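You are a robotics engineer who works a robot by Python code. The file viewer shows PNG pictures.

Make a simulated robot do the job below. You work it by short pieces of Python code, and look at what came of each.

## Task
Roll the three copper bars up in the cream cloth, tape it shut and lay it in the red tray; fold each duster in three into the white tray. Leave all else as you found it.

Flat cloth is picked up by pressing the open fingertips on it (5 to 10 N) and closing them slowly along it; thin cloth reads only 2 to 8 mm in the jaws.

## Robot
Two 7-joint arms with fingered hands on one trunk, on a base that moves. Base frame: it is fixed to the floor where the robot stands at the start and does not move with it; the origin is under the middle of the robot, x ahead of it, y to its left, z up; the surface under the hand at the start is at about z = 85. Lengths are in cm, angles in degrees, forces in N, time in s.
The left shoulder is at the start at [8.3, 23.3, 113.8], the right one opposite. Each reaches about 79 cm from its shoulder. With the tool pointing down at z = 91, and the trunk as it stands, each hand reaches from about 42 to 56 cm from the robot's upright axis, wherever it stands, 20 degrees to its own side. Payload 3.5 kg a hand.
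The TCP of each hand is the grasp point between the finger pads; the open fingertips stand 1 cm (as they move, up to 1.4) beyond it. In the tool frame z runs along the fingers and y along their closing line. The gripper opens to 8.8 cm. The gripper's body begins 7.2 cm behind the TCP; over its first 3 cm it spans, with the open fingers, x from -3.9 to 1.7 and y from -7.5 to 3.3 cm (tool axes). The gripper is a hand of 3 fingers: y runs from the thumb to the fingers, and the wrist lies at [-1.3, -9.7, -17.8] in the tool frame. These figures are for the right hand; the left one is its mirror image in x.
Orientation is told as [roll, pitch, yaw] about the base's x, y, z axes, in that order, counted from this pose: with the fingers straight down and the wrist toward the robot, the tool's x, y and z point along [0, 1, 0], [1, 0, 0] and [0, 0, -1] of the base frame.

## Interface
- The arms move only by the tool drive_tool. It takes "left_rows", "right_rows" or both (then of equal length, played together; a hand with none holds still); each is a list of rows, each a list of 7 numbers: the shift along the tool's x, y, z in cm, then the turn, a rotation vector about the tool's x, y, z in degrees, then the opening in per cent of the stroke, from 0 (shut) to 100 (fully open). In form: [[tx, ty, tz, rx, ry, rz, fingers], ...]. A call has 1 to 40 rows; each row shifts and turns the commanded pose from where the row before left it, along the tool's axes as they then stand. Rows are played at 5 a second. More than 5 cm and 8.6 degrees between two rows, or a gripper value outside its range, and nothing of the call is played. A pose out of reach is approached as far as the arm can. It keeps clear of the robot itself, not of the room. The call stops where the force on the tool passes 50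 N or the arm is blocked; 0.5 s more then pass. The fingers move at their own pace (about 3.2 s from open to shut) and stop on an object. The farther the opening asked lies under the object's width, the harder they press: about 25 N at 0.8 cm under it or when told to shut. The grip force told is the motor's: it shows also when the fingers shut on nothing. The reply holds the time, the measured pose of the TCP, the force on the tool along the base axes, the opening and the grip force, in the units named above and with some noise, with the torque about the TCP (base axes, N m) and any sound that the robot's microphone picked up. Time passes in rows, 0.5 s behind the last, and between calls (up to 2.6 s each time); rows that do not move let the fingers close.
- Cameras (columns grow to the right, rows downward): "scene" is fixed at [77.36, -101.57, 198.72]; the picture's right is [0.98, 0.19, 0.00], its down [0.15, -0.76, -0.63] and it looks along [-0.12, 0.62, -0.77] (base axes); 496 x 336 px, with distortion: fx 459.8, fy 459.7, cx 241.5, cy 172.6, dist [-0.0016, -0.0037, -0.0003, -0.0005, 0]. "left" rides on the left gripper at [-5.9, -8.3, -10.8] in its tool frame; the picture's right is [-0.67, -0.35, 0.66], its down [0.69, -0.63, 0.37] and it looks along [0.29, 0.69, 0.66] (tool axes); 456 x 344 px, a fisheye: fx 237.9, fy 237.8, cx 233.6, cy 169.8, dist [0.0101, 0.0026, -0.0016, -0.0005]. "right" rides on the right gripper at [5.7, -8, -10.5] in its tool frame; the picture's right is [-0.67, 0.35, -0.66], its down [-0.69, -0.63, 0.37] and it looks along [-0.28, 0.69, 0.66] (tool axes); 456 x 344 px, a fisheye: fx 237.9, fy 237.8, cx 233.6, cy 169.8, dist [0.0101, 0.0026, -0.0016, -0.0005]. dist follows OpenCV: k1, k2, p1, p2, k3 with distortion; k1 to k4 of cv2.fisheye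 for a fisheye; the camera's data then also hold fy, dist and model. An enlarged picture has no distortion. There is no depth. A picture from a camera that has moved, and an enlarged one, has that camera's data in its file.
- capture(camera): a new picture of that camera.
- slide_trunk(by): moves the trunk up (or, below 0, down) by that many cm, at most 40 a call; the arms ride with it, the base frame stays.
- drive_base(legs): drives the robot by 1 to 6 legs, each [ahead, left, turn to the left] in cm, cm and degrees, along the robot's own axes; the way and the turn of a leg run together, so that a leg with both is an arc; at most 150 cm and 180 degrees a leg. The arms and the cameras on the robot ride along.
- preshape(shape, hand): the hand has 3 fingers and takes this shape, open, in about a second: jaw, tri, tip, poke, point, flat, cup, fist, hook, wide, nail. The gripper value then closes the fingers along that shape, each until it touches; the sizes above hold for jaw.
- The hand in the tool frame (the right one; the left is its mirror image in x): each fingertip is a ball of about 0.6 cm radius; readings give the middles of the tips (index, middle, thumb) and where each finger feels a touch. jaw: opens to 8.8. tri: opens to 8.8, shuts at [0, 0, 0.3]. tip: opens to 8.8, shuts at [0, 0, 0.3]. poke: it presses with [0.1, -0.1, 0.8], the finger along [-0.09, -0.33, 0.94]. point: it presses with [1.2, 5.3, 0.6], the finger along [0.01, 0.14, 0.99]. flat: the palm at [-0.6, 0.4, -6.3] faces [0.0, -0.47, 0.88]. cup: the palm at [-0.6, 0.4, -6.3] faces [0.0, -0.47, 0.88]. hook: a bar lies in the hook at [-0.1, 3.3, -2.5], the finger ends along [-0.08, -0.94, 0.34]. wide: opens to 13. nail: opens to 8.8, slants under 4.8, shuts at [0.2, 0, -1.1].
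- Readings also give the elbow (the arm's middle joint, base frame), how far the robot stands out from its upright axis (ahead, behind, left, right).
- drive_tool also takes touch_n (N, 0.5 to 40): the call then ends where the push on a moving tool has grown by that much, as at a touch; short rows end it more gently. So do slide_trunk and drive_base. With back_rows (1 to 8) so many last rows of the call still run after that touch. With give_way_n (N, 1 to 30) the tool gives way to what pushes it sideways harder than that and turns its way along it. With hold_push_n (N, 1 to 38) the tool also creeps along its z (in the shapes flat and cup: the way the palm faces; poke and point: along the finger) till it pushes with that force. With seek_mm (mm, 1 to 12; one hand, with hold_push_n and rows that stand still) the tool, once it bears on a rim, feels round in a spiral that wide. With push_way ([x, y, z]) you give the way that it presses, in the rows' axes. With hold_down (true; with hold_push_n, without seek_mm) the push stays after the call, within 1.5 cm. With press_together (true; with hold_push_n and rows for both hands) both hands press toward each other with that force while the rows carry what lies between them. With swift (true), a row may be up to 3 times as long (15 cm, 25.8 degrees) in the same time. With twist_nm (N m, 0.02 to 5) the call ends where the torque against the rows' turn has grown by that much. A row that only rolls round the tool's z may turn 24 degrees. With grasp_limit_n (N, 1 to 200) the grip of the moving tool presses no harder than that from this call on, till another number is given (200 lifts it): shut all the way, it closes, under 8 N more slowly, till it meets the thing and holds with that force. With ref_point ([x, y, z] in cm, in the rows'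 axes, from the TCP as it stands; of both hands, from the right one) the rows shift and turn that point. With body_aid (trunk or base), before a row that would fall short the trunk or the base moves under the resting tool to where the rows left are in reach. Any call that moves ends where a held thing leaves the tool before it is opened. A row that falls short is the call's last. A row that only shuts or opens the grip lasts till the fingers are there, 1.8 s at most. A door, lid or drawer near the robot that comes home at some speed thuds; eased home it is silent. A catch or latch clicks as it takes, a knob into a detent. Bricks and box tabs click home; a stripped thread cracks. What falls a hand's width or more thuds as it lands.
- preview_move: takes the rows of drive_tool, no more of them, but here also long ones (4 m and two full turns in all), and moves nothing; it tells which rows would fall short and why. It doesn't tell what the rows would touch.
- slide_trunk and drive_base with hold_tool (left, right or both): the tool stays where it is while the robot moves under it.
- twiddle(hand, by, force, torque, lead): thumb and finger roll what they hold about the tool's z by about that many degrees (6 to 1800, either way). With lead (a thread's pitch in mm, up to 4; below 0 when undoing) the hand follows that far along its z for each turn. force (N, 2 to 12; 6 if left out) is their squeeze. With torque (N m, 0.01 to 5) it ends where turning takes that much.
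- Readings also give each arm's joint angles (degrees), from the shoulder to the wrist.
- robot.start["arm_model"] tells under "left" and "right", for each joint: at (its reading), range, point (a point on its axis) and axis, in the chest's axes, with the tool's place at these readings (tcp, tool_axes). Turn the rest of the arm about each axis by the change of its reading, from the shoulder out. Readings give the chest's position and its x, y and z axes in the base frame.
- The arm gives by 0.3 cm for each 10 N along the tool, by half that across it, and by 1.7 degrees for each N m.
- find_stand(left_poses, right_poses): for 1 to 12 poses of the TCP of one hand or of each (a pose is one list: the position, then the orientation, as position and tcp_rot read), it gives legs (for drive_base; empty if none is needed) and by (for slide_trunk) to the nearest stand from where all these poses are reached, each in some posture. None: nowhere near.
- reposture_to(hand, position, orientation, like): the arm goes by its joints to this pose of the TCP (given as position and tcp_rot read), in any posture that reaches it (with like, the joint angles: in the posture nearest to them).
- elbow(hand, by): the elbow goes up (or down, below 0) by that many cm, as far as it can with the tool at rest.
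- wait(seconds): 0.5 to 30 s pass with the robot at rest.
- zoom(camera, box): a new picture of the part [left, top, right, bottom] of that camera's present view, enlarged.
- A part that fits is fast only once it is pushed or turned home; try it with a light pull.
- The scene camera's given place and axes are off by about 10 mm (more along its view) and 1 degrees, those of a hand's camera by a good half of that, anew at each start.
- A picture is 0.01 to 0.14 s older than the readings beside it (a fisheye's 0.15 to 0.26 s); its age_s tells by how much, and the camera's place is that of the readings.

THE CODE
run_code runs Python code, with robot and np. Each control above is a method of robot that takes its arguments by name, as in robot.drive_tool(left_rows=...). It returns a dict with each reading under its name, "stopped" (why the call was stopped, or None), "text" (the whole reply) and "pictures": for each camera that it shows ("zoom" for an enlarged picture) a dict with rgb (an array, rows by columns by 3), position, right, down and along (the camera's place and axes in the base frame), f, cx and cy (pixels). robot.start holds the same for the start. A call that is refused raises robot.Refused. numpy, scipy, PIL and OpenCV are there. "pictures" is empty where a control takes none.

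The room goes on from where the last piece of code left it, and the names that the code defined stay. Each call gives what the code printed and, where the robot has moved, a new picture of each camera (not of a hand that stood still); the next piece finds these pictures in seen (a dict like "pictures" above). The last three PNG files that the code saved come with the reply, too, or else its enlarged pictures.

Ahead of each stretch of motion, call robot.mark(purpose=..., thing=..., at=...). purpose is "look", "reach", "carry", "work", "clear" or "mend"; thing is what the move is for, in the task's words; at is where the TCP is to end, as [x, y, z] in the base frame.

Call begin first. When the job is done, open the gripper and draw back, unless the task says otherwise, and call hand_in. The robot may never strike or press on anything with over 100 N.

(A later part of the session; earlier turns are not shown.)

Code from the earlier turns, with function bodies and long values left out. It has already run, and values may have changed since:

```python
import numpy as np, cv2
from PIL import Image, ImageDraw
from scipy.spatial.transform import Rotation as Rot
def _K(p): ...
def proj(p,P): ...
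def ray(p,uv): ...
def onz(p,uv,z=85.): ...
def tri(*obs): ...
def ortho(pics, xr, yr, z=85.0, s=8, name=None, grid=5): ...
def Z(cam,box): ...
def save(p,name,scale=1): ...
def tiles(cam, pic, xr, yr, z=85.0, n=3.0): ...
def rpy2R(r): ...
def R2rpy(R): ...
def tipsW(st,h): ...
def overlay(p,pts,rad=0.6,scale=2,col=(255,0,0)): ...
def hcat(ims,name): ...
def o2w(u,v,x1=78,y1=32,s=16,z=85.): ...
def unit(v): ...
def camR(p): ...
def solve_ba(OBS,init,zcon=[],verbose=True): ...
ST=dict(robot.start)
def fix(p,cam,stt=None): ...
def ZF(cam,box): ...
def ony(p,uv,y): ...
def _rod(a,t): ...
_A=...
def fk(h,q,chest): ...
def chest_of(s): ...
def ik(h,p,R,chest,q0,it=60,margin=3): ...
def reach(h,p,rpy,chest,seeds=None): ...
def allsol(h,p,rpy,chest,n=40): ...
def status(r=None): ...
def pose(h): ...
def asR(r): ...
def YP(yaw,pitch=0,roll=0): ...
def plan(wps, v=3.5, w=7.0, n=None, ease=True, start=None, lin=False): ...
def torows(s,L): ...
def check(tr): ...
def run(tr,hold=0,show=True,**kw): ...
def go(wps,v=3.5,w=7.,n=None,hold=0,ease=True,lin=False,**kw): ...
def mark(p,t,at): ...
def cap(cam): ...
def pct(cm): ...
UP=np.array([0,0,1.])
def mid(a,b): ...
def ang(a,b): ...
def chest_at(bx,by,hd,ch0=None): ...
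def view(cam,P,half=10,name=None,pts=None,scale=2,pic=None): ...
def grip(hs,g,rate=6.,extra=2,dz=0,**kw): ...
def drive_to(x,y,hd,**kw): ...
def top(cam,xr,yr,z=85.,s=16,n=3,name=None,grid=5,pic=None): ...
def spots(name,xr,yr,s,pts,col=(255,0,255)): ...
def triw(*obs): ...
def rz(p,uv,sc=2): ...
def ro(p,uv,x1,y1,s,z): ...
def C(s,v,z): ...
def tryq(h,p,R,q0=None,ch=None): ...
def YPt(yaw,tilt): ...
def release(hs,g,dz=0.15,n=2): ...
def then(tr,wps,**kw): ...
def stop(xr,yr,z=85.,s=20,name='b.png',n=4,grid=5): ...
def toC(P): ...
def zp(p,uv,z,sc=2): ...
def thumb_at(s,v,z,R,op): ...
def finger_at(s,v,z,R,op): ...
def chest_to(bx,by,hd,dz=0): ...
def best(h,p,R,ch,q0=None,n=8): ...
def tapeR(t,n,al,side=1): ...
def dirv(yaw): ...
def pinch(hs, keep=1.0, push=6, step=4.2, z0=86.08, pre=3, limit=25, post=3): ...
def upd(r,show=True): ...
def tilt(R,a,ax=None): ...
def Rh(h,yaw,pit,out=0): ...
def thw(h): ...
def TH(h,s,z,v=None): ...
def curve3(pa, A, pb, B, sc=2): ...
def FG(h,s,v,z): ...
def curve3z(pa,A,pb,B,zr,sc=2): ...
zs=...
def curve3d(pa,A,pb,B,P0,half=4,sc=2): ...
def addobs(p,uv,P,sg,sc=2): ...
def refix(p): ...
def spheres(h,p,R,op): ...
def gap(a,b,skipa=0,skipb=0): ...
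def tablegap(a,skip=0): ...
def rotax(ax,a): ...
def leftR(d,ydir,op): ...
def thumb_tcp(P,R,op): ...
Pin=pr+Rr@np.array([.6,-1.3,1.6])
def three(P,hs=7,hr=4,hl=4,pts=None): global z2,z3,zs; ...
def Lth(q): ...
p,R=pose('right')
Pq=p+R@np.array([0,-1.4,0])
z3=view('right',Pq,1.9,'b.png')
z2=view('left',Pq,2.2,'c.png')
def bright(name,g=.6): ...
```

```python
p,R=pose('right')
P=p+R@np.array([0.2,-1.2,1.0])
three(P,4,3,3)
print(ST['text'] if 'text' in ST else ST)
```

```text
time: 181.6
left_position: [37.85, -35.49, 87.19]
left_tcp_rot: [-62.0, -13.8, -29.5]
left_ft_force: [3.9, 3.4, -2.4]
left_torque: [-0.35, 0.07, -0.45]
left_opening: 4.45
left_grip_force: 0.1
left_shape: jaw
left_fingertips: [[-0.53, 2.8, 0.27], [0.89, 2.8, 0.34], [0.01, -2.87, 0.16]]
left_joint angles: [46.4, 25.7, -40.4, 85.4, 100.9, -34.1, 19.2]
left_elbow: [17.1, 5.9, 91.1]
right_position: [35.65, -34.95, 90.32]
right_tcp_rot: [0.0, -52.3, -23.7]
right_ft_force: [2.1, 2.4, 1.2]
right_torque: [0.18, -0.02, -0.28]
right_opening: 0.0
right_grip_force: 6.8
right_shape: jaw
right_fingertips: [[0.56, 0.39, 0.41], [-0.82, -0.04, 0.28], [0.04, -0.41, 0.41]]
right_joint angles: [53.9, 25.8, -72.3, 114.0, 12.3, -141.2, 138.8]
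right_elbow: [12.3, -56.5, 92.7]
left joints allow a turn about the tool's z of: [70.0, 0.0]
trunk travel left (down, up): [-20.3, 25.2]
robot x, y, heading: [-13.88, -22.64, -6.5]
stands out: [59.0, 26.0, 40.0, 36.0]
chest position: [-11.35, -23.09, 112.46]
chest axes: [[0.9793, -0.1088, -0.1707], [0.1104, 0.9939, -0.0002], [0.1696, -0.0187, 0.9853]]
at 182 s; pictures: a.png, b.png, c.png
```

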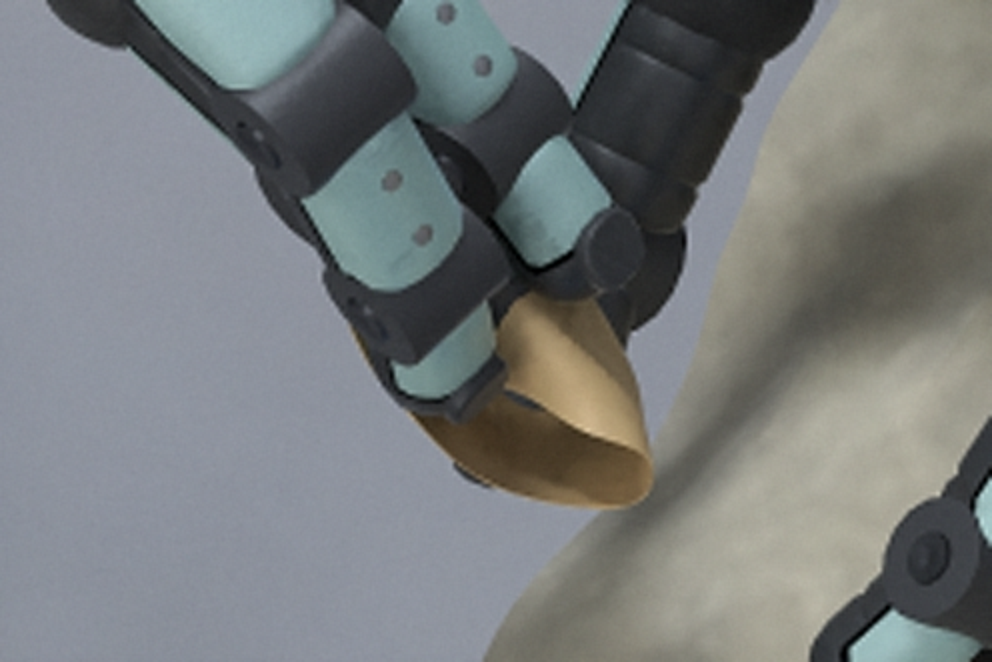

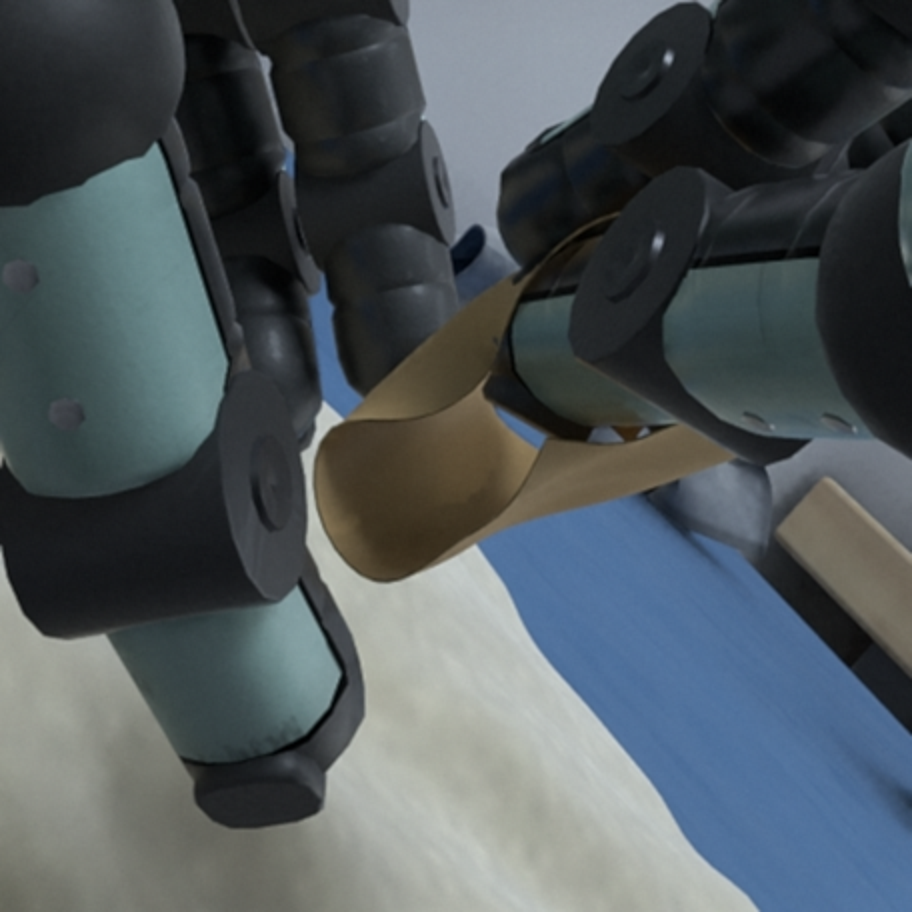

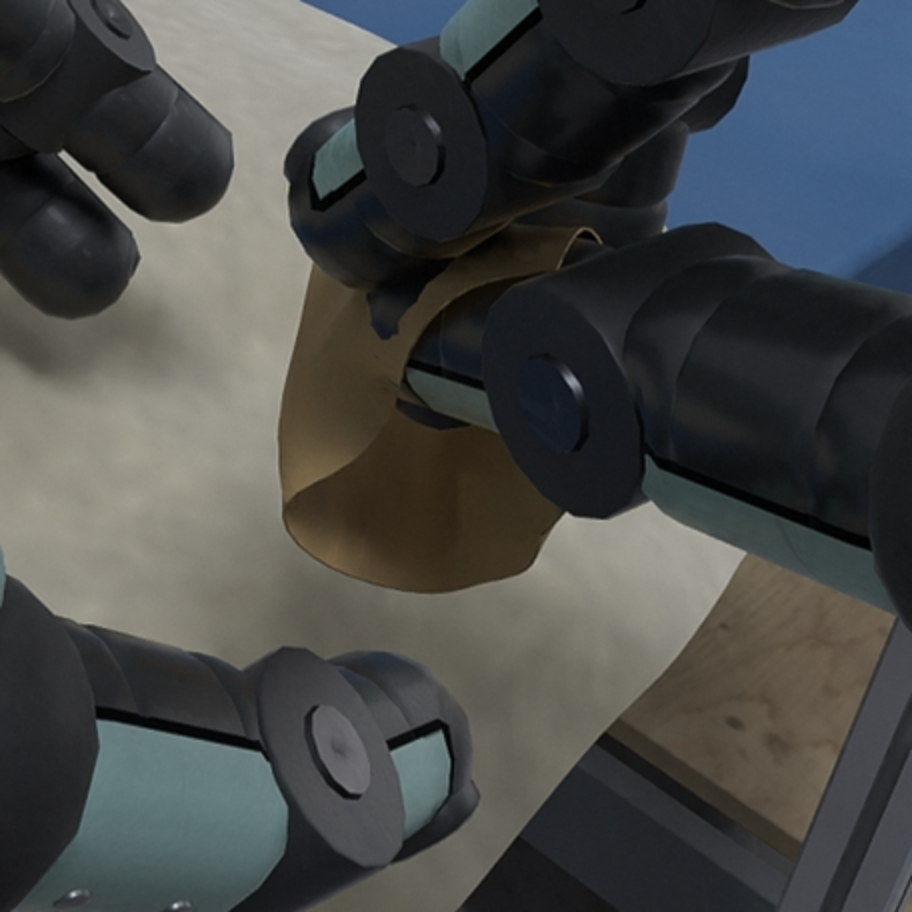

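```python
p,R=pose('right'); pl,Rl=pose('left')
toR=lambda X:(np.array(X)-p)@R
for c,z in (('scene',zs),('right',z3),('left',z2)): print(c, toR(z['position']).round(1))
# near edge in right cam
A=[(490,385),(455,403),(420,416),(380,420),(345,422),(320,450),(318,500),(340,550),(385,580),(430,565),(470,540),(505,505),(530,470),(540,447)]
B=[(585,230),(520,270),(440,315),(405,370),(385,425),(340,470),(300,492),(285,515),(295,545),(340,575),(400,590),(450,592),(530,572),(545,535),(565,512)]
for uv,Xs in zip(A,curve3d(z3,A,z2,B,P)): print(uv,[toR(X).round(2).tolist() for X in Xs])
print('left tips',toR(tipsW(ST,'left')).round(2))
print('left axes in R',(R.T@Rl).round(2))
za=view('scene',p+R@np.array([-0.8,-.8,0]),2.6,'a.png'); bright('a.png',.7)
zb=view('right',p+R@np.array([-0.5,-1.2,0]),1.7,'b.png'); bright('b.png',.6)
zc=view('left',p+R@np.array([0,-1,0]),2,'c.png'); bright('c.png',.55)
```

```text
scene [-44.5 125.8 -16.3]
right [  6.   -9.2 -11.8]
left [  8.4  -0.5 -10. ]
(490, 385) [[1.1, -2.01, -0.81], [0.21, -0.71, 1.18]]
(455, 403) [[1.1, -2.06, -0.48], [0.34, -0.96, 1.27]]
(420, 416) [[1.14, -2.12, -0.19], [0.5, -1.19, 1.34]]
(380, 420) [[1.21, -2.11, 0.17], [0.7, -1.35, 1.45]]
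(345, 422) [[1.26, -2.06, 0.55], [0.86, -1.45, 1.61]]
(320, 450) [[1.12, -2.05, 1.05], [0.76, -1.52, 2.0]]
(318, 500) [[0.81, -2.14, 1.42], [0.38, -1.55, 2.51]]
(340, 550) [[0.45, -2.27, 1.51], [-0.14, -1.53, 2.93]]
(385, 580) [[0.15, -2.34, 1.28], [-0.7, -1.34, 3.18]]
(430, 565) [[0.11, -2.28, 0.84], [-0.93, -1.06, 3.08]]
(470, 540) [[0.14, -2.19, 0.41], [-1.07, -0.75, 2.94]]
(505, 505) [[0.17, -2.0, 0.14], [-1.01, -0.54, 2.55]]
(530, 470) [[0.26, -1.85, -0.14], [-0.87, -0.4, 2.16]]
(540, 447) [[0.37, -1.8, -0.33], [-0.71, -0.39, 1.85]]
left tips [[-0.36  1.25  5.11]
 [ 0.21  0.49  6.16]
 [ 0.53 -3.41  1.96]]
left axes in R [[ 0.45 -0.1  -0.89]
 [-0.52  0.78 -0.35]
 [ 0.73  0.62  0.3 ]]
at 182 s; pictures: a.png, b.png, c.png
```

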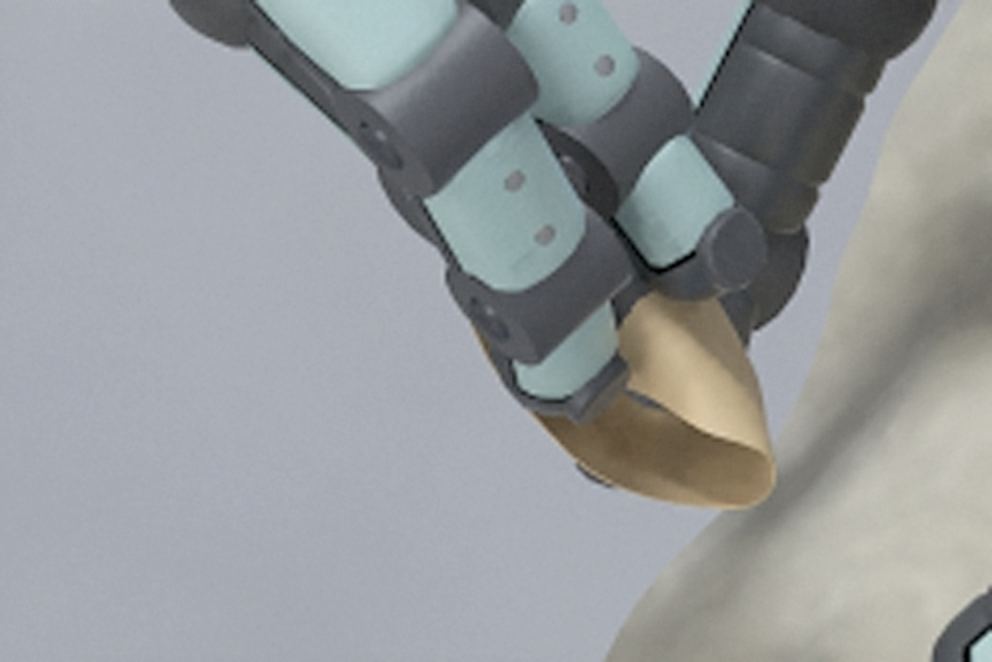

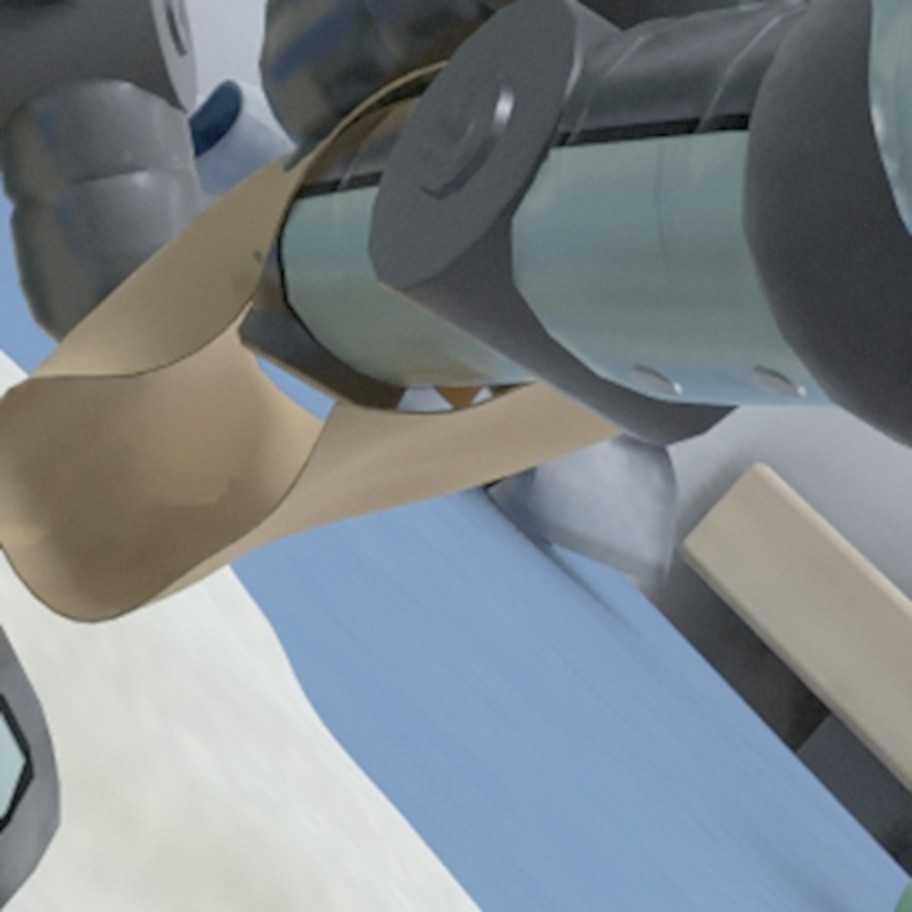

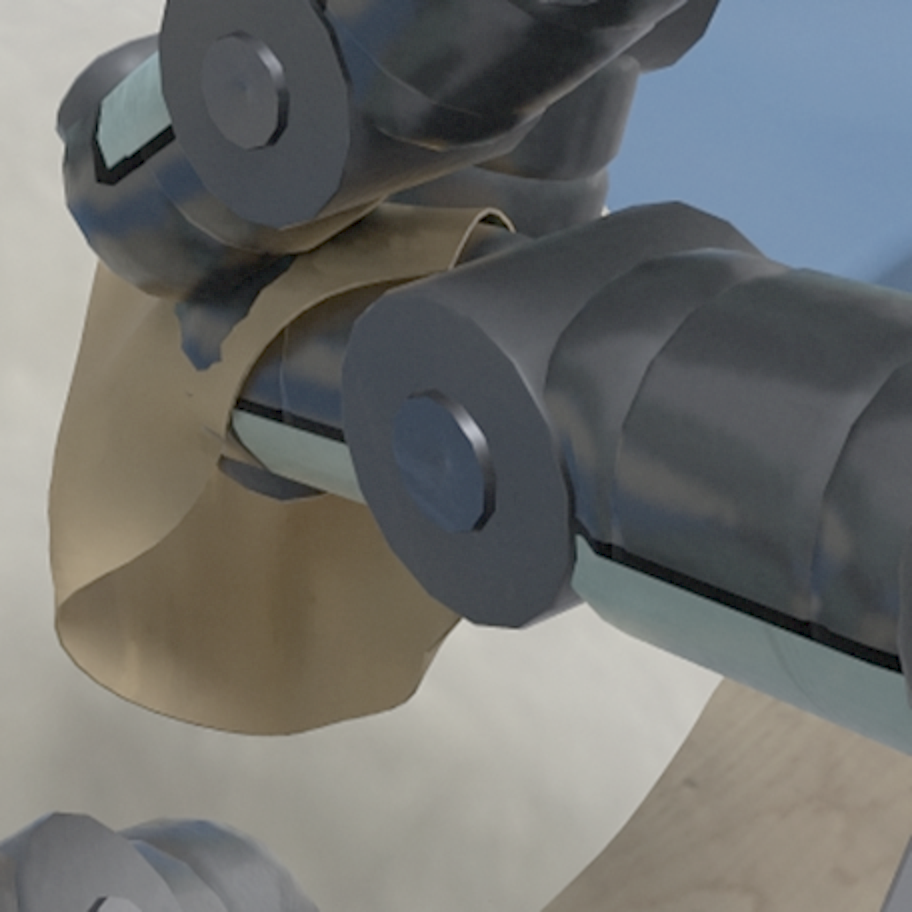

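```python
for nm,a,b in [('thumb disc',(640,265),(550,405)),('index disc',(650,72),(415,148))]:
    X,e=triw(rz(z3,a),rz(z2,b)); print(nm,toR(X).round(2),e.round(3))
tips=tipsW(ST,'right'); tl=tipsW(ST,'left')
axes=[p+R@np.array(q) for q in [(0,0,0),(0,-2,0),(0,-2,2),(-2,-2,0)]]
overlay(zs,list(tips)+[tl[2]],scale=2).save('a.png'); overlay(z3,list(tips)+list(tl),scale=2).save('b.png'); overlay(z2,list(tips)+list(tl),scale=2).save('c.png')
# far edge in scene against right cam lower boundary
A=[(500,385),(540,410),(580,432),(625,447),(652,470),(640,505),(600,508),(540,497),(480,478),(440,445),(412,410),(385,380),(352,322)]
B1=[(385,580),(430,567),(480,542),(560,515),(640,495),(730,462),(800,435)]
B2=[(490,385),(500,410),(540,445)]
B3=[(385,580),(430,565),(470,540),(505,505),(530,470),(548,435),(560,400)]
for uv,X1,X2,X3 in zip(A,curve3d(zs,A,z3,B1,P),curve3d(zs,A,z3,B2,P),curve3d(zs,A,z3,B3,P)): print(uv,[[toR(X).round(2).tolist() for X in Xs] for Xs in (X1,X2,X3)])
```

```text
thumb disc [ 0.93 -1.02 -1.28] [0.13 0.13]
index disc [ 1.3   0.59 -0.87] [0.11 0.11]
(500, 385) [[[0.16, -2.33, 1.28]], [[-0.34, -0.88, 1.08]], [[-0.34, -0.88, 1.08], [0.16, -2.33, 1.28]]]
(540, 410) [[], [[-0.32, -0.61, 1.49]], [[-0.45, -0.24, 1.43]]]
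(580, 432) [[], [[-0.27, -0.37, 1.87]], []]
(625, 447) [[], [[-0.17, -0.03, 2.23]], []]
(652, 470) [[], [], []]
(640, 505) [[], [[-0.54, 0.22, 2.68]], []]
(600, 508) [[], [[-0.78, 0.02, 2.45]], [[-0.92, 0.42, 2.39]]]
(540, 497) [[[-0.65, -1.35, 2.17]], [], [[-0.7, -1.2, 2.15]]]
(480, 478) [[[-1.19, -0.65, 1.54]], [], []]
(440, 445) [[[-1.28, -0.55, 1.03]], [], []]
(412, 410) [[[-1.23, -0.59, 0.62]], [], []]
(385, 380) [[[-1.22, -0.58, 0.24]], [], []]
(352, 322) [[[-0.96, -0.88, -0.33]], [], []]
at 182 s; pictures: a.png, b.png, c.png
```

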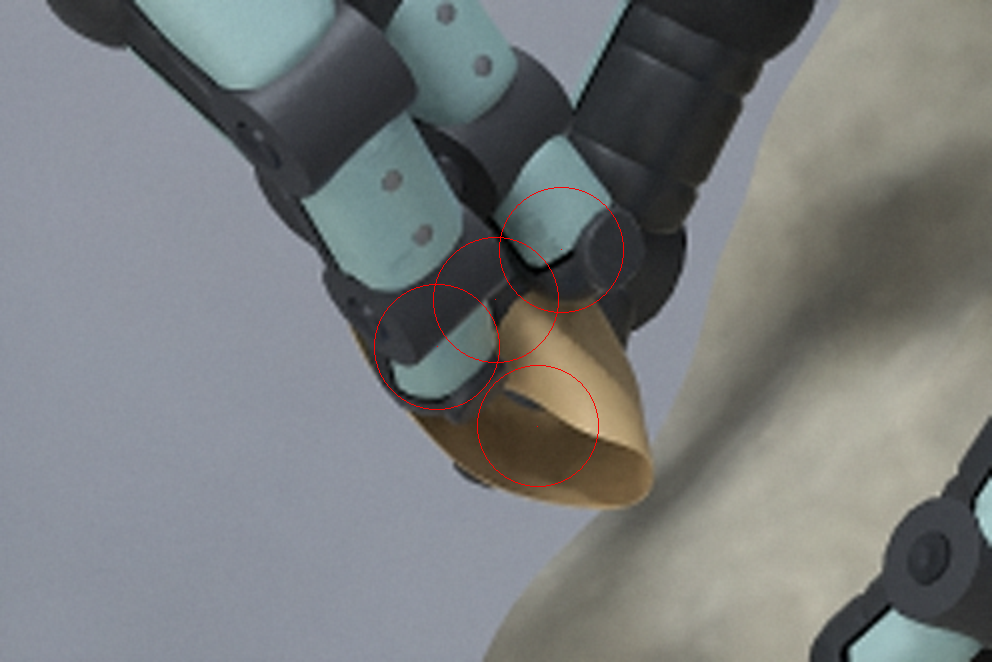

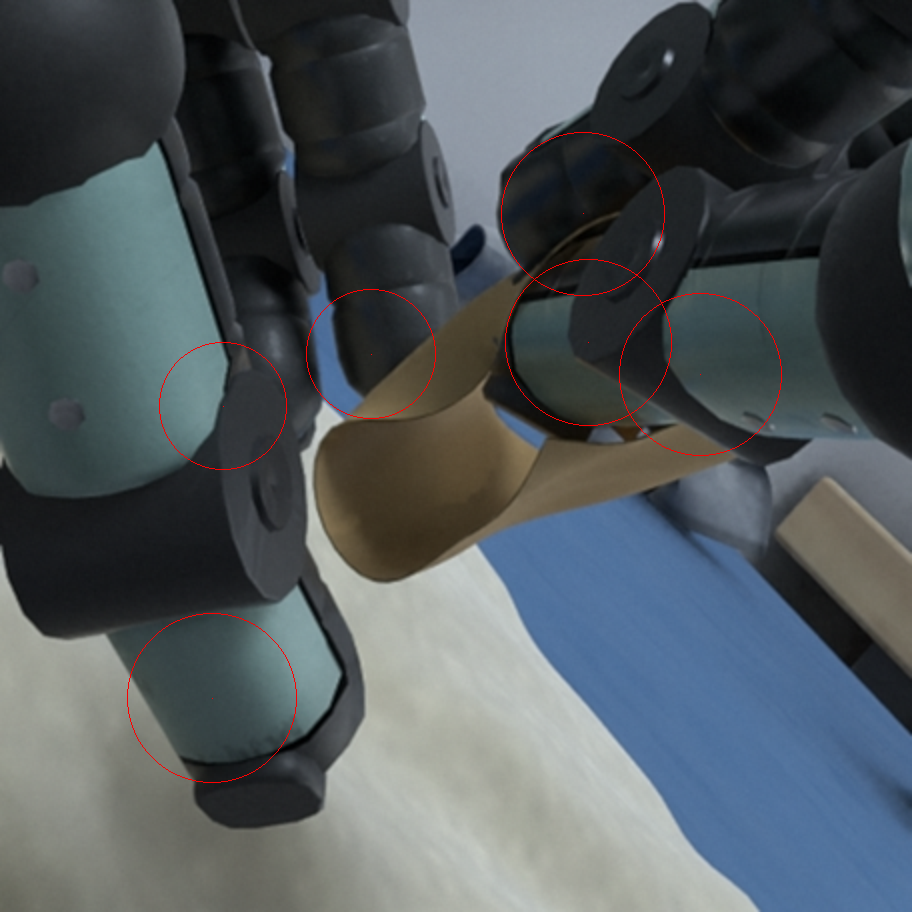

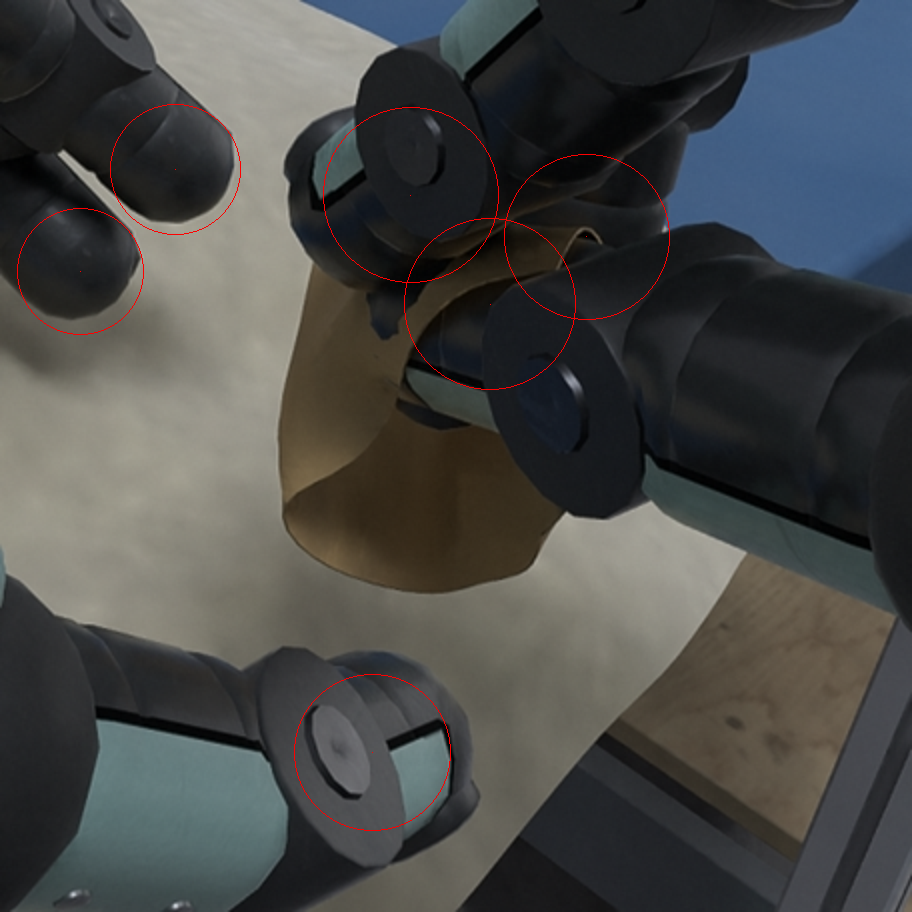

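```python
from scipy.optimize import least_squares
DL=np.array([-0.2,0.1,-0.18])
def shifted(pic,d): q=dict(pic); q['position']=np.array(pic['position'])+d; return q
z2s=shifted(z2,R@DL)
for nm,a,b in [('thumb disc',(640,265),(550,405)),('index disc',(650,72),(415,148))]:
    X,e=triw(rz(z3,a),rz(z2s,b)); print(nm,toR(X).round(2),e.round(3))
NI,NJ=15,5
def segd(pts,poly):
    a=poly[:-1][None]; b=poly[1:][None]; x=pts[:,None]; t=np.clip(((x-a)*(b-a)).sum(-1)/(((b-a)**2).sum(-1)+1e-9),0,1)
    return np.linalg.norm(x-(a+t[...,None]*(b-a)),axis=2).min(1)
OBS=[(z2s,0,[(520,270),(440,315),(405,370),(385,425),(340,470),(300,492),(285,515),(295,545),(340,575),(400,590),(450,592),(530,572),(545,535),(565,512)],(1,6,7,12),150),
     (z3,0,[(600,220),(560,245),(520,300),(490,385),(455,403),(420,416),(380,420),(345,422),(320,450),(318,500),(340,550),(385,580),(430,565),(470,540),(505,505),(530,470),(548,435)],None,150),
     (zs,-1,[(500,385),(540,410),(580,432),(625,447),(652,470),(640,505),(600,508),(540,497),(480,478),(440,445),(412,410),(385,380),(352,322)],None,110),
     (z3,-1,[(490,385),(505,415),(540,445),(600,505),(660,488),(730,462)],None,150)]
N0=np.array([(1.1,-.4,-.6),(1.0,-.5,0),(.7,-.7,.6),(.4,-.9,1.1),(.8,-1.4,1.3),(.9,-1.9,1.3),(.4,-2.25,1.4),(.15,-2.3,.9),(.15,-2.1,.2),(0,-1.6,-.3)])
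F0=np.array([(-1,-.4,-.4),(-.8,-.5,.4),(-.6,-.5,1.),(-.35,-.5,1.6),(-.2,-.3,2.3),(-.6,-.4,2.6),(-1.,-.6,2.),(-1.25,-.6,1.2),(-1.2,-.6,.3),(-1,-.8,-.4)])
def resamp(Cv,n):
    s=np.r_[0,np.cumsum(np.linalg.norm(np.diff(Cv,axis=0),axis=1))]; t=np.linspace(0,s[-1],n); return np.array([np.interp(t,s,Cv[:,j]) for j in range(3)]).T
def fitstrip(OBS,G0,extra=None,Lw=(7.,2.4),fr=None):
    fp,fR=fr or pose('right'); dl,dw=Lw[0]/(NI-1),Lw[1]/(NJ-1)
    def res(x):
        G=x.reshape(NI,NJ,3); r=[]
        r.append((np.linalg.norm(np.diff(G,axis=0),axis=2)-dl).ravel()*3); r.append((np.linalg.norm(np.diff(G,axis=1),axis=2)-dw).ravel()*3)
        dg=np.hypot(dl,dw); r.append((np.linalg.norm(G[1:,1:]-G[:-1,:-1],axis=2)-dg).ravel()*2); r.append((np.linalg.norm(G[1:,:-1]-G[:-1,1:],axis=2)-dg).ravel()*2)
        r.append(np.diff(G,2,axis=0).ravel()*.25); r.append(np.diff(G,2,axis=1).ravel()*.4)
        for pic,j,uv,_,k in OBS:
            q=(proj(pic,fp+G[:,j]@fR.T)+.5)*2; r.append(segd(np.array(uv,float),q)/k*3)
        if extra: r.append(extra(G))
        return np.concatenate(r)
    o=least_squares(res,G0.ravel(),max_nfev=60); return o.x.reshape(NI,NJ,3),o.cost
G0=np.linspace(resamp(N0,NI),resamp(F0,NI),NJ).transpose(1,0,2)
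def ex(G):
    X=G.reshape(-1,3); r=[]
    for c,rad in [((.04,-.41,.41),.5),((.04,-.65,0),.55),((.04,-.9,-.45),.55),((.56,.39,.41),.45),((-.82,-.04,.28),.45)]: r.append(np.minimum(0,np.linalg.norm(X-c,axis=1)-rad)*2)
    r.append([np.linalg.norm(G[1:4].reshape(-1,3)-[.3,0,.41],axis=1).min()*1.5]); return np.concatenate(r)
G,cst=fitstrip(OBS,G0,ex); print(cst)
for i in range(NI): print(i,G[i,0].round(2),G[i,2].round(2),G[i,4].round(2))
def drawG(pic,G,name,fr=None):
    fp,fR=fr or pose('right'); im=overlay(pic,[]); D=ImageDraw.Draw(im); q=(proj(pic,fp+G@fR.T)+.5)*2
    for i in range(len(G)): D.line([tuple(a) for a in q[i]],fill=(255,255,0) if i<len(G)-1 else (255,0,255))
    D.line([tuple(a) for a in q[:,0]],fill=(255,0,0),width=2); D.line([tuple(a) for a in q[:,-1]],fill=(0,0,255),width=2); im.save(name)
drawG(zs,G,'a.png'); drawG(z3,G,'b.png'); drawG(z2s,G,'c.png')
```

```text
thumb disc [ 0.81 -0.96 -1.35] [0.02 0.02]
index disc [ 1.19  0.65 -0.94] [0.04 0.04]
0.614092732261498
0 [ 0.64 -0.15 -1.07] [-0.33 -0.35 -0.39] [-1.19 -0.57  0.42]
1 [ 0.88 -0.32 -0.63] [-0.07 -0.12 -0.03] [-1.02 -0.16  0.66]
2 [ 0.92 -0.59 -0.17] [0.19 0.08 0.35] [-0.88  0.32  0.74]
3 [ 0.73 -0.83  0.26] [0.41 0.16 0.78] [-0.71  0.5   1.17]
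4 [ 0.46 -1.    0.68] [ 0.48 -0.01  1.24] [-0.58  0.39  1.63]
5 [ 0.52 -1.26  1.12] [ 0.5  -0.23  1.69] [-0.37  0.49  2.08]
6 [ 0.86 -1.43  1.47] [ 0.43 -0.5   2.11] [-0.25  0.39  2.55]
7 [ 0.84 -1.7   1.87] [ 0.17 -0.84  2.38] [-0.59  0.08  2.67]
8 [ 0.47 -2.03  1.91] [-0.22 -1.11  2.24] [-0.88 -0.1   2.28]
9 [ 0.09 -2.23  1.65] [-0.27 -1.1   1.74] [-1.1  -0.32  1.86]
10 [ 0.04 -2.23  1.14] [-0.24 -1.07  1.24] [-1.24 -0.61  1.46]
11 [ 0.1  -2.19  0.62] [-0.32 -1.09  0.74] [-1.32 -0.49  0.96]
12 [ 0.2  -2.11  0.11] [-0.45 -1.13  0.26] [-1.35 -0.38  0.46]
13 [ 0.36 -1.94 -0.37] [-0.54 -1.13 -0.22] [-1.33 -0.24 -0.02]
14 [ 0.43 -1.65 -0.82] [-0.56 -1.04 -0.71] [-1.23 -0.07 -0.49]
at 182 s; pictures: a.png, b.png, c.png
```

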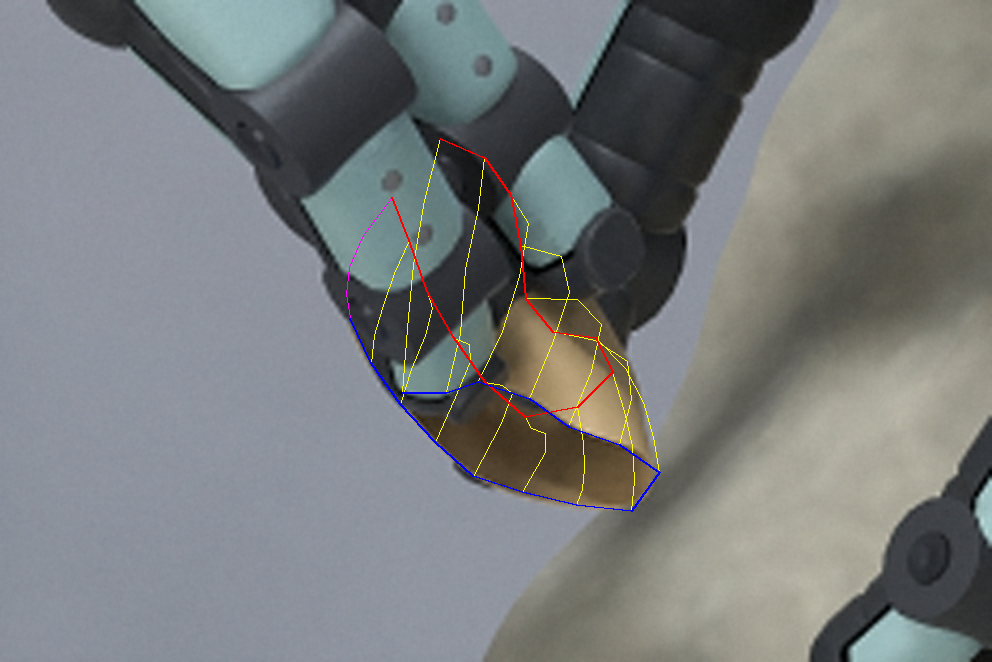

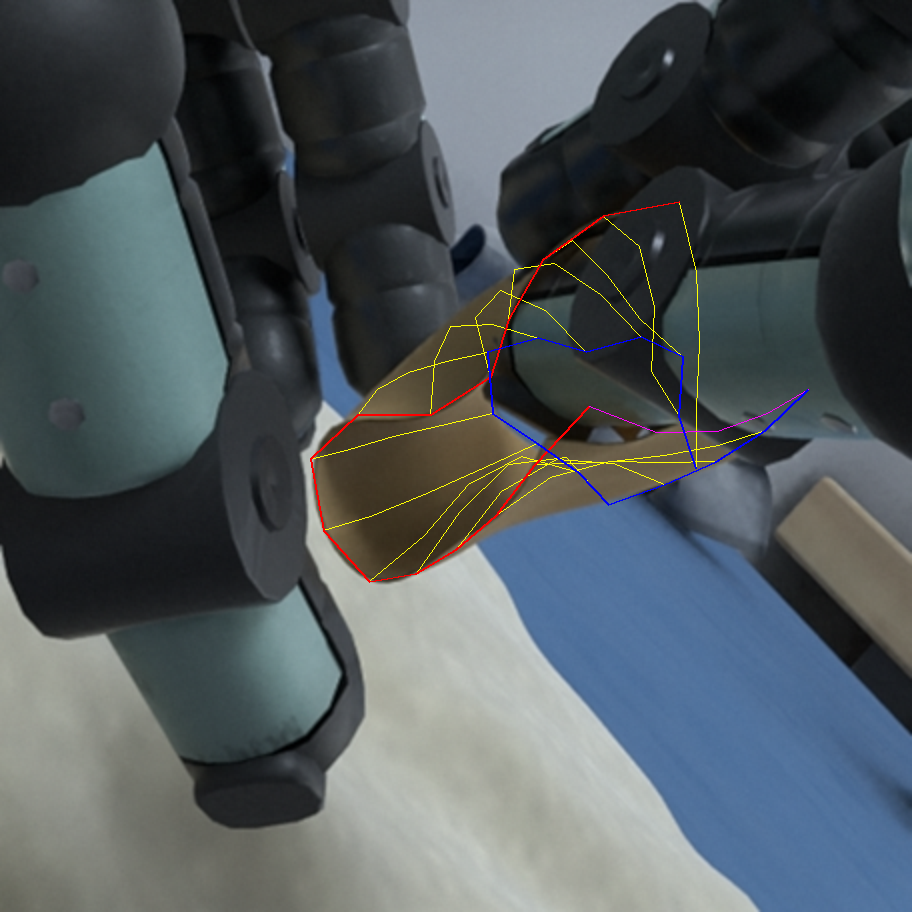

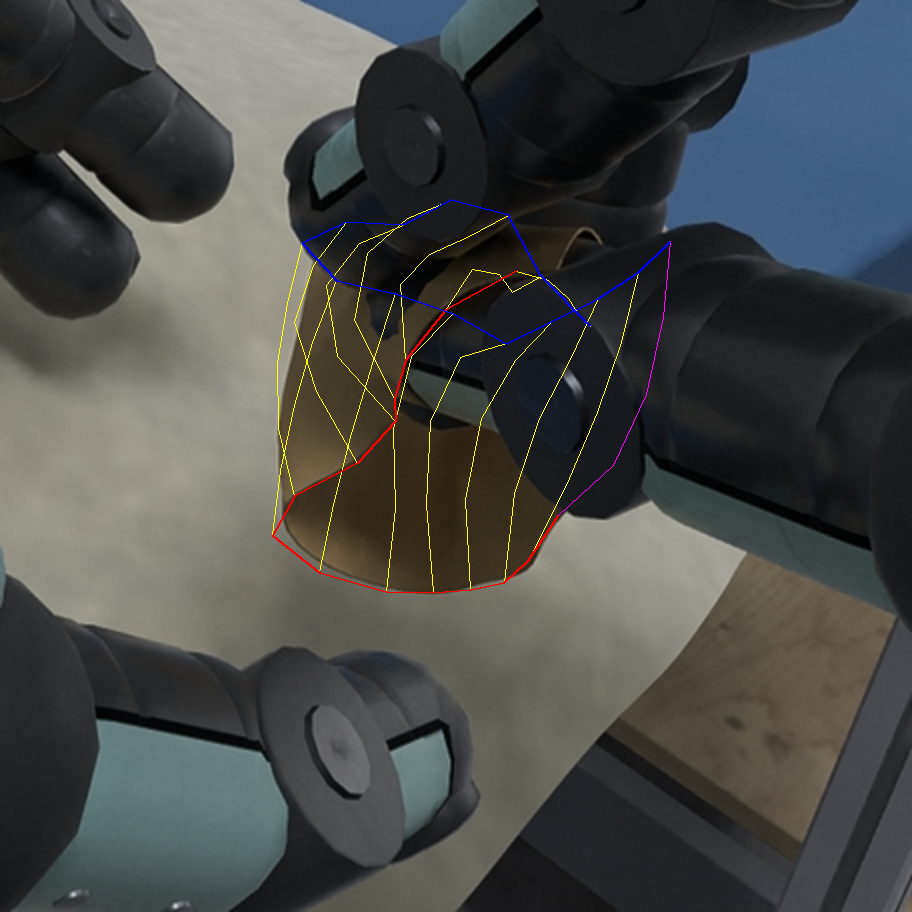

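```python
import time
for h in ['left','right']: print(h,[j['range'] for j in robot.start['arm_model'][h]['joints']] if 'joints' in robot.start['arm_model'][h] else robot.start['arm_model'][h].keys())
dR=unit(np.array([-.6,.7,.38])); Hc=np.array([0,-1.25,1.5])
e1=unit(np.cross([0,0,1],dR)); e2=np.cross(dR,e1); print(e1,e2)
for op in (4.5,6.5,8.5):
  for ang in range(0,360,30):
    yd=np.cos(np.radians(ang))*e1+np.sin(np.radians(ang))*e2
    Rrel=leftR(dR,yd,op); out=[]
    for k in (-2.2,0,1.5):
        prel=thumb_tcp(Hc+k*dR,Rrel,op); out.append(gap(spheres('left',prel,Rrel,op),spheres('right',np.zeros(3),np.eye(3),0),skipa=2))
    print(op,ang,yd.round(2),out)
```

```text
left dict_keys(['at', 'range', 'point', 'axis', 'slides', 'tcp', 'tool_axes'])
right dict_keys(['at', 'range', 'point', 'axis', 'slides', 'tcp', 'tool_axes'])
[-0.76 -0.65  0.  ] [ 0.25 -0.29  0.92]
4.5 0 [-0.76 -0.65  0.  ] [(np.float64(0.8), (np.int64(14), np.int64(16))), (np.float64(0.8), (np.int64(14), np.int64(16))), (np.float64(1.1), (np.int64(14), np.int64(16)))]
4.5 30 [-0.53 -0.71  0.46] [(np.float64(1.2), (np.int64(14), np.int64(16))), (np.float64(1.0), (np.int64(15), np.int64(16))), (np.float64(0.1), (np.int64(15), np.int64(16)))]
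4.5 60 [-0.16 -0.58  0.8 ] [(np.float64(1.8), (np.int64(14), np.int64(16))), (np.float64(0.6), (np.int64(15), np.int64(16))), (np.float64(-0.4), (np.int64(15), np.int64(16)))]
4.5 90 [ 0.25 -0.29  0.92] [(np.float64(2.5), (np.int64(15), np.int64(16))), (np.float64(0.8), (np.int64(15), np.int64(16))), (np.float64(-0.1), (np.int64(15), np.int64(16)))]
4.5 120 [0.59 0.07 0.8 ] [(np.float64(0.5), (np.int64(16), np.int64(16))), (np.float64(0.5), (np.int64(16), np.int64(16))), (np.float64(0.7), (np.int64(2), np.int64(1)))]
4.5 150 [0.78 0.42 0.46] [(np.float64(-2.4), (np.int64(16), np.int64(16))), (np.float64(-2.4), (np.int64(16), np.int64(16))), (np.float64(-1.3), (np.int64(16), np.int64(16)))]
4.5 180 [0.76 0.65 0.  ] [(np.float64(-0.8), (np.int64(16), np.int64(16))), (np.float64(-0.8), (np.int64(16), np.int64(16))), (np.float64(-0.1), (np.int64(16), np.int64(16)))]
4.5 210 [ 0.53  0.71 -0.46] [(np.float64(1.4), (np.int64(4), np.int64(6))), (np.float64(0.6), (np.int64(4), np.int64(6))), (np.float64(1.0), (np.int64(5), np.int64(6)))]
4.5 240 [ 0.16  0.58 -0.8 ] [(np.float64(0.5), (np.int64(5), np.int64(7))), (np.float64(-0.9), (np.int64(8), np.int64(6))), (np.float64(-0.7), (np.int64(4), np.int64(10)))]
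4.5 270 [-0.25  0.29 -0.92] [(np.float64(-1.0), (np.int64(10), np.int64(12))), (np.float64(-2.1), (np.int64(7), np.int64(3))), (np.float64(-1.2), (np.int64(7), np.int64(3)))]
4.5 300 [-0.59 -0.07 -0.8 ] [(np.float64(-0.2), (np.int64(10), np.int64(3))), (np.float64(-1.3), (np.int64(11), np.int64(3))), (np.float64(-2.1), (np.int64(12), np.int64(2)))]
4.5 330 [-0.78 -0.42 -0.46] [(np.float64(0.9), (np.int64(14), np.int64(16))), (np.float64(0.7), (np.int64(12), np.int64(2))), (np.float64(-0.1), (np.int64(12), np.int64(2)))]
6.5 0 [-0.76 -0.65  0.  ] [(np.float64(0.8), (np.int64(14), np.int64(16))), (np.float64(0.8), (np.int64(14), np.int64(16))), (np.float64(1.2), (np.int64(2), np.int64(1)))]
6.5 30 [-0.53 -0.71  0.46] [(np.float64(0.9), (np.int64(14), np.int64(16))), (np.float64(0.5), (np.int64(15), np.int64(16))), (np.float64(-0.3), (np.int64(15), np.int64(16)))]
6.5 60 [-0.16 -0.58  0.8 ] [(np.float64(1.2), (np.int64(15), np.int64(16))), (np.float64(-0.6), (np.int64(15), np.int64(16))), (np.float64(-1.6), (np.int64(15), np.int64(16)))]
6.5 90 [ 0.25 -0.29  0.92] [(np.float64(1.2), (np.int64(15), np.int64(16))), (np.float64(-0.5), (np.int64(15), np.int64(16))), (np.float64(-1.6), (np.int64(15), np.int64(16)))]
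6.5 120 [0.59 0.07 0.8 ] [(np.float64(-0.1), (np.int64(16), np.int64(16))), (np.float64(0.2), (np.int64(16), np.int64(16))), (np.float64(-0.2), (np.int64(15), np.int64(16)))]
6.5 150 [0.78 0.42 0.46] [(np.float64(-3.0), (np.int64(16), np.int64(16))), (np.float64(-2.3), (np.int64(16), np.int64(16))), (np.float64(-1.0), (np.int64(16), np.int64(16)))]
6.5 180 [0.76 0.65 0.  ] [(np.float64(-0.5), (np.int64(16), np.int64(16))), (np.float64(-0.2), (np.int64(16), np.int64(16))), (np.float64(0.5), (np.int64(16), np.int64(14)))]
6.5 210 [ 0.53  0.71 -0.46] [(np.float64(2.5), (np.int64(4), np.int64(6))), (np.float64(1.6), (np.int64(4), np.int64(6))), (np.float64(1.4), (np.int64(2), np.int64(1)))]
6.5 240 [ 0.16  0.58 -0.8 ] [(np.float64(-0.1), (np.int64(4), np.int64(7))), (np.float64(-0.3), (np.int64(5), np.int64(7))), (np.float64(-0.3), (np.int64(6), np.int64(7)))]
6.5 270 [-0.25  0.29 -0.92] [(np.float64(-2.0), (np.int64(9), np.int64(12))), (np.float64(-2.0), (np.int64(10), np.int64(12))), (np.float64(-1.8), (np.int64(7), np.int64(3)))]
6.5 300 [-0.59 -0.07 -0.8 ] [(np.float64(-0.5), (np.int64(10), np.int64(13))), (np.float64(-1.0), (np.int64(11), np.int64(3))), (np.float64(-1.7), (np.int64(12), np.int64(3)))]
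6.5 330 [-0.78 -0.42 -0.46] [(np.float64(1.2), (np.int64(14), np.int64(16))), (np.float64(1.0), (np.int64(12), np.int64(2))), (np.float64(0.1), (np.int64(12), np.int64(2)))]
8.5 0 [-0.76 -0.65  0.  ] [(np.float64(0.9), (np.int64(14), np.int64(16))), (np.float64(0.9), (np.int64(14), np.int64(16))), (np.float64(1.1), (np.int64(2), np.int64(1)))]
8.5 30 [-0.53 -0.71  0.46] [(np.float64(0.6), (np.int64(14), np.int64(16))), (np.float64(0.3), (np.int64(15), np.int64(16))), (np.float64(-0.5), (np.int64(15), np.int64(16)))]
8.5 60 [-0.16 -0.58  0.8 ] [(np.float64(0.3), (np.int64(15), np.int64(16))), (np.float64(-1.6), (np.int64(15), np.int64(16))), (np.float64(-2.6), (np.int64(15), np.int64(16)))]
8.5 90 [ 0.25 -0.29  0.92] [(np.float64(0.1), (np.int64(15), np.int64(16))), (np.float64(-1.8), (np.int64(15), np.int64(16))), (np.float64(-2.9), (np.int64(15), np.int64(16)))]
8.5 120 [0.59 0.07 0.8 ] [(np.float64(-0.5), (np.int64(16), np.int64(16))), (np.float64(-0.2), (np.int64(15), np.int64(16))), (np.float64(-1.0), (np.int64(15), np.int64(16)))]
8.5 150 [0.78 0.42 0.46] [(np.float64(-3.4), (np.int64(16), np.int64(16))), (np.float64(-2.0), (np.int64(16), np.int64(16))), (np.float64(-0.6), (np.int64(16), np.int64(16)))]
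8.5 180 [0.76 0.65 0.  ] [(np.float64(-0.1), (np.int64(16), np.int64(16))), (np.float64(0.4), (np.int64(16), np.int64(16))), (np.float64(0.3), (np.int64(16), np.int64(14)))]
8.5 210 [ 0.53  0.71 -0.46] [(np.float64(3.5), (np.int64(16), np.int64(16))), (np.float64(2.3), (np.int64(2), np.int64(1))), (np.float64(1.3), (np.int64(2), np.int64(1)))]
8.5 240 [ 0.16  0.58 -0.8 ] [(np.float64(0.9), (np.int64(4), np.int64(7))), (np.float64(0.4), (np.int64(4), np.int64(7))), (np.float64(0.9), (np.int64(6), np.int64(7)))]
8.5 270 [-0.25  0.29 -0.92] [(np.float64(-1.9), (np.int64(6), np.int64(13))), (np.float64(-1.2), (np.int64(6), np.int64(13))), (np.float64(-2.0), (np.int64(7), np.int64(3)))]
8.5 300 [-0.59 -0.07 -0.8 ] [(np.float64(-1.5), (np.int64(10), np.int64(14))), (np.float64(-0.5), (np.int64(12), np.int64(3))), (np.float64(-1.5), (np.int64(12), np.int64(3)))]
8.5 330 [-0.78 -0.42 -0.46] [(np.float64(1.6), (np.int64(14), np.int64(16))), (np.float64(1.5), (np.int64(12), np.int64(3))), (np.float64(0.5), (np.int64(12), np.int64(2)))]
at 182 s; pictures: none, as the robot has not moved
```

```python
print(_A['left']['rg'].tolist(),_A['right']['rg'].tolist())
p,R=pose('right'); pl,Rl=pose('left'); Rrel0=R.T@Rl
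SR=spheres('right',np.zeros(3),np.eye(3),0)
for dd in [(-.7,.68,.2),(-.75,.6,.25),(-.8,.55,.2),(-.75,.65,.05),(-.8,.45,.35)]:
    dR=unit(np.array(dd)); e1=unit(np.cross([0,0,1],dR)); e2=np.cross(dR,e1)
    for op in (3.,4.5,6.5):
        out=[]
        for ang in range(60,241,20):
            yd=np.cos(np.radians(ang))*e1+np.sin(np.radians(ang))*e2; Rrel=leftR(dR,yd,op)
            g=min(gap(spheres('left',thumb_tcp(Hc+k*dR,Rrel,op),Rrel,op),SR,skipa=2)[0] for k in (-2.2,0,1.5))
            out.append('%d:%.1f(%d)'%(ang,g,np.degrees(Rot.from_matrix(Rrel@Rrel0.T).magnitude())))
        print(dd,op,' '.join(out))
```

```text
[[-66.0, 170.0], [-23.0, 147.0], [-147.0, 147.0], [2.0, 144.0], [-164.0, 164.0], [-164.0, 164.0], [-172.0, 172.0]] [[-66.0, 170.0], [-23.0, 147.0], [-147.0, 147.0], [2.0, 144.0], [-164.0, 164.0], [-164.0, 164.0], [-172.0, 172.0]]
(-0.7, 0.68, 0.2) 3.0 60:1.5(111) 80:1.4(94) 100:1.4(78) 120:1.4(64) 140:1.0(53) 160:-0.2(48) 180:0.4(50) 200:-0.1(59) 220:-0.8(72) 240:-0.9(87)
(-0.7, 0.68, 0.2) 4.5 60:1.3(111) 80:1.2(95) 100:1.2(79) 120:1.3(66) 140:0.6(56) 160:-0.3(52) 180:0.6(55) 200:1.1(63) 220:-0.7(76) 240:-1.1(91)
(-0.7, 0.68, 0.2) 6.5 60:1.1(111) 80:1.0(96) 100:1.0(81) 120:1.1(69) 140:0.0(61) 160:-0.6(58) 180:0.8(61) 200:1.7(69) 220:0.7(81) 240:-0.6(95)
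(-0.75, 0.6, 0.25) 3.0 60:1.4(109) 80:1.3(91) 100:1.3(74) 120:1.3(59) 140:1.2(48) 160:-0.4(42) 180:-0.3(45) 200:-0.1(55) 220:-0.7(69) 240:-0.9(86)
(-0.75, 0.6, 0.25) 4.5 60:1.2(109) 80:1.1(91) 100:1.1(75) 120:1.1(61) 140:0.7(50) 160:-0.7(46) 180:-0.2(49) 200:0.9(59) 220:-0.9(73) 240:-1.0(89)
(-0.75, 0.6, 0.25) 6.5 60:1.0(109) 80:0.7(92) 100:0.9(77) 120:1.0(64) 140:0.1(55) 160:-1.1(52) 180:-0.1(55) 200:1.6(65) 220:0.4(78) 240:-0.9(93)
(-0.8, 0.55, 0.2) 3.0 60:1.5(106) 80:1.4(88) 100:1.4(71) 120:1.5(56) 140:1.5(45) 160:0.5(40) 180:0.3(44) 200:-0.2(55) 220:-0.8(70) 240:-0.9(87)
(-0.8, 0.55, 0.2) 4.5 60:1.3(105) 80:1.3(88) 100:1.2(72) 120:1.3(58) 140:1.4(47) 160:0.1(43) 180:0.3(48) 200:0.8(59) 220:-1.0(73) 240:-0.9(90)
(-0.8, 0.55, 0.2) 6.5 60:1.2(105) 80:1.1(89) 100:1.1(73) 120:1.1(60) 140:1.0(51) 160:-0.3(49) 180:0.4(54) 200:1.8(64) 220:0.3(78) 240:-1.1(94)
(-0.75, 0.65, 0.05) 3.0 60:1.9(108) 80:1.8(92) 100:1.8(76) 120:1.8(63) 140:1.9(53) 160:1.8(50) 180:0.9(54) 200:-0.3(63) 220:-1.1(77) 240:-1.2(92)
(-0.75, 0.65, 0.05) 4.5 60:1.7(107) 80:1.6(91) 100:1.6(77) 120:1.6(64) 140:1.7(56) 160:1.4(53) 180:2.0(57) 200:0.8(67) 220:-0.8(80) 240:-0.7(95)
(-0.75, 0.65, 0.05) 6.5 60:1.5(107) 80:1.4(91) 100:1.4(78) 120:1.5(66) 140:1.6(59) 160:1.1(58) 180:1.9(63) 200:1.9(72) 220:0.6(85) 240:-0.9(100)
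(-0.8, 0.45, 0.35) 3.0 60:1.1(104) 80:1.0(85) 100:1.0(68) 120:1.1(51) 140:1.1(37) 160:-0.4(31) 180:-1.4(36) 200:-0.3(49) 220:-0.8(66) 240:-0.7(84)
(-0.8, 0.45, 0.35) 4.5 60:0.9(104) 80:0.9(86) 100:0.8(69) 120:0.9(53) 140:1.0(41) 160:-0.9(36) 180:-1.5(41) 200:-0.0(53) 220:-0.7(69) 240:-1.0(86)
(-0.8, 0.45, 0.35) 6.5 60:0.6(104) 80:-0.1(87) 100:-0.2(70) 120:0.3(56) 140:0.7(45) 160:-1.3(42) 180:-1.5(47) 200:0.4(58) 220:0.4(73) 240:-0.8(89)
at 182 s; pictures: none, as the robot has not moved
```

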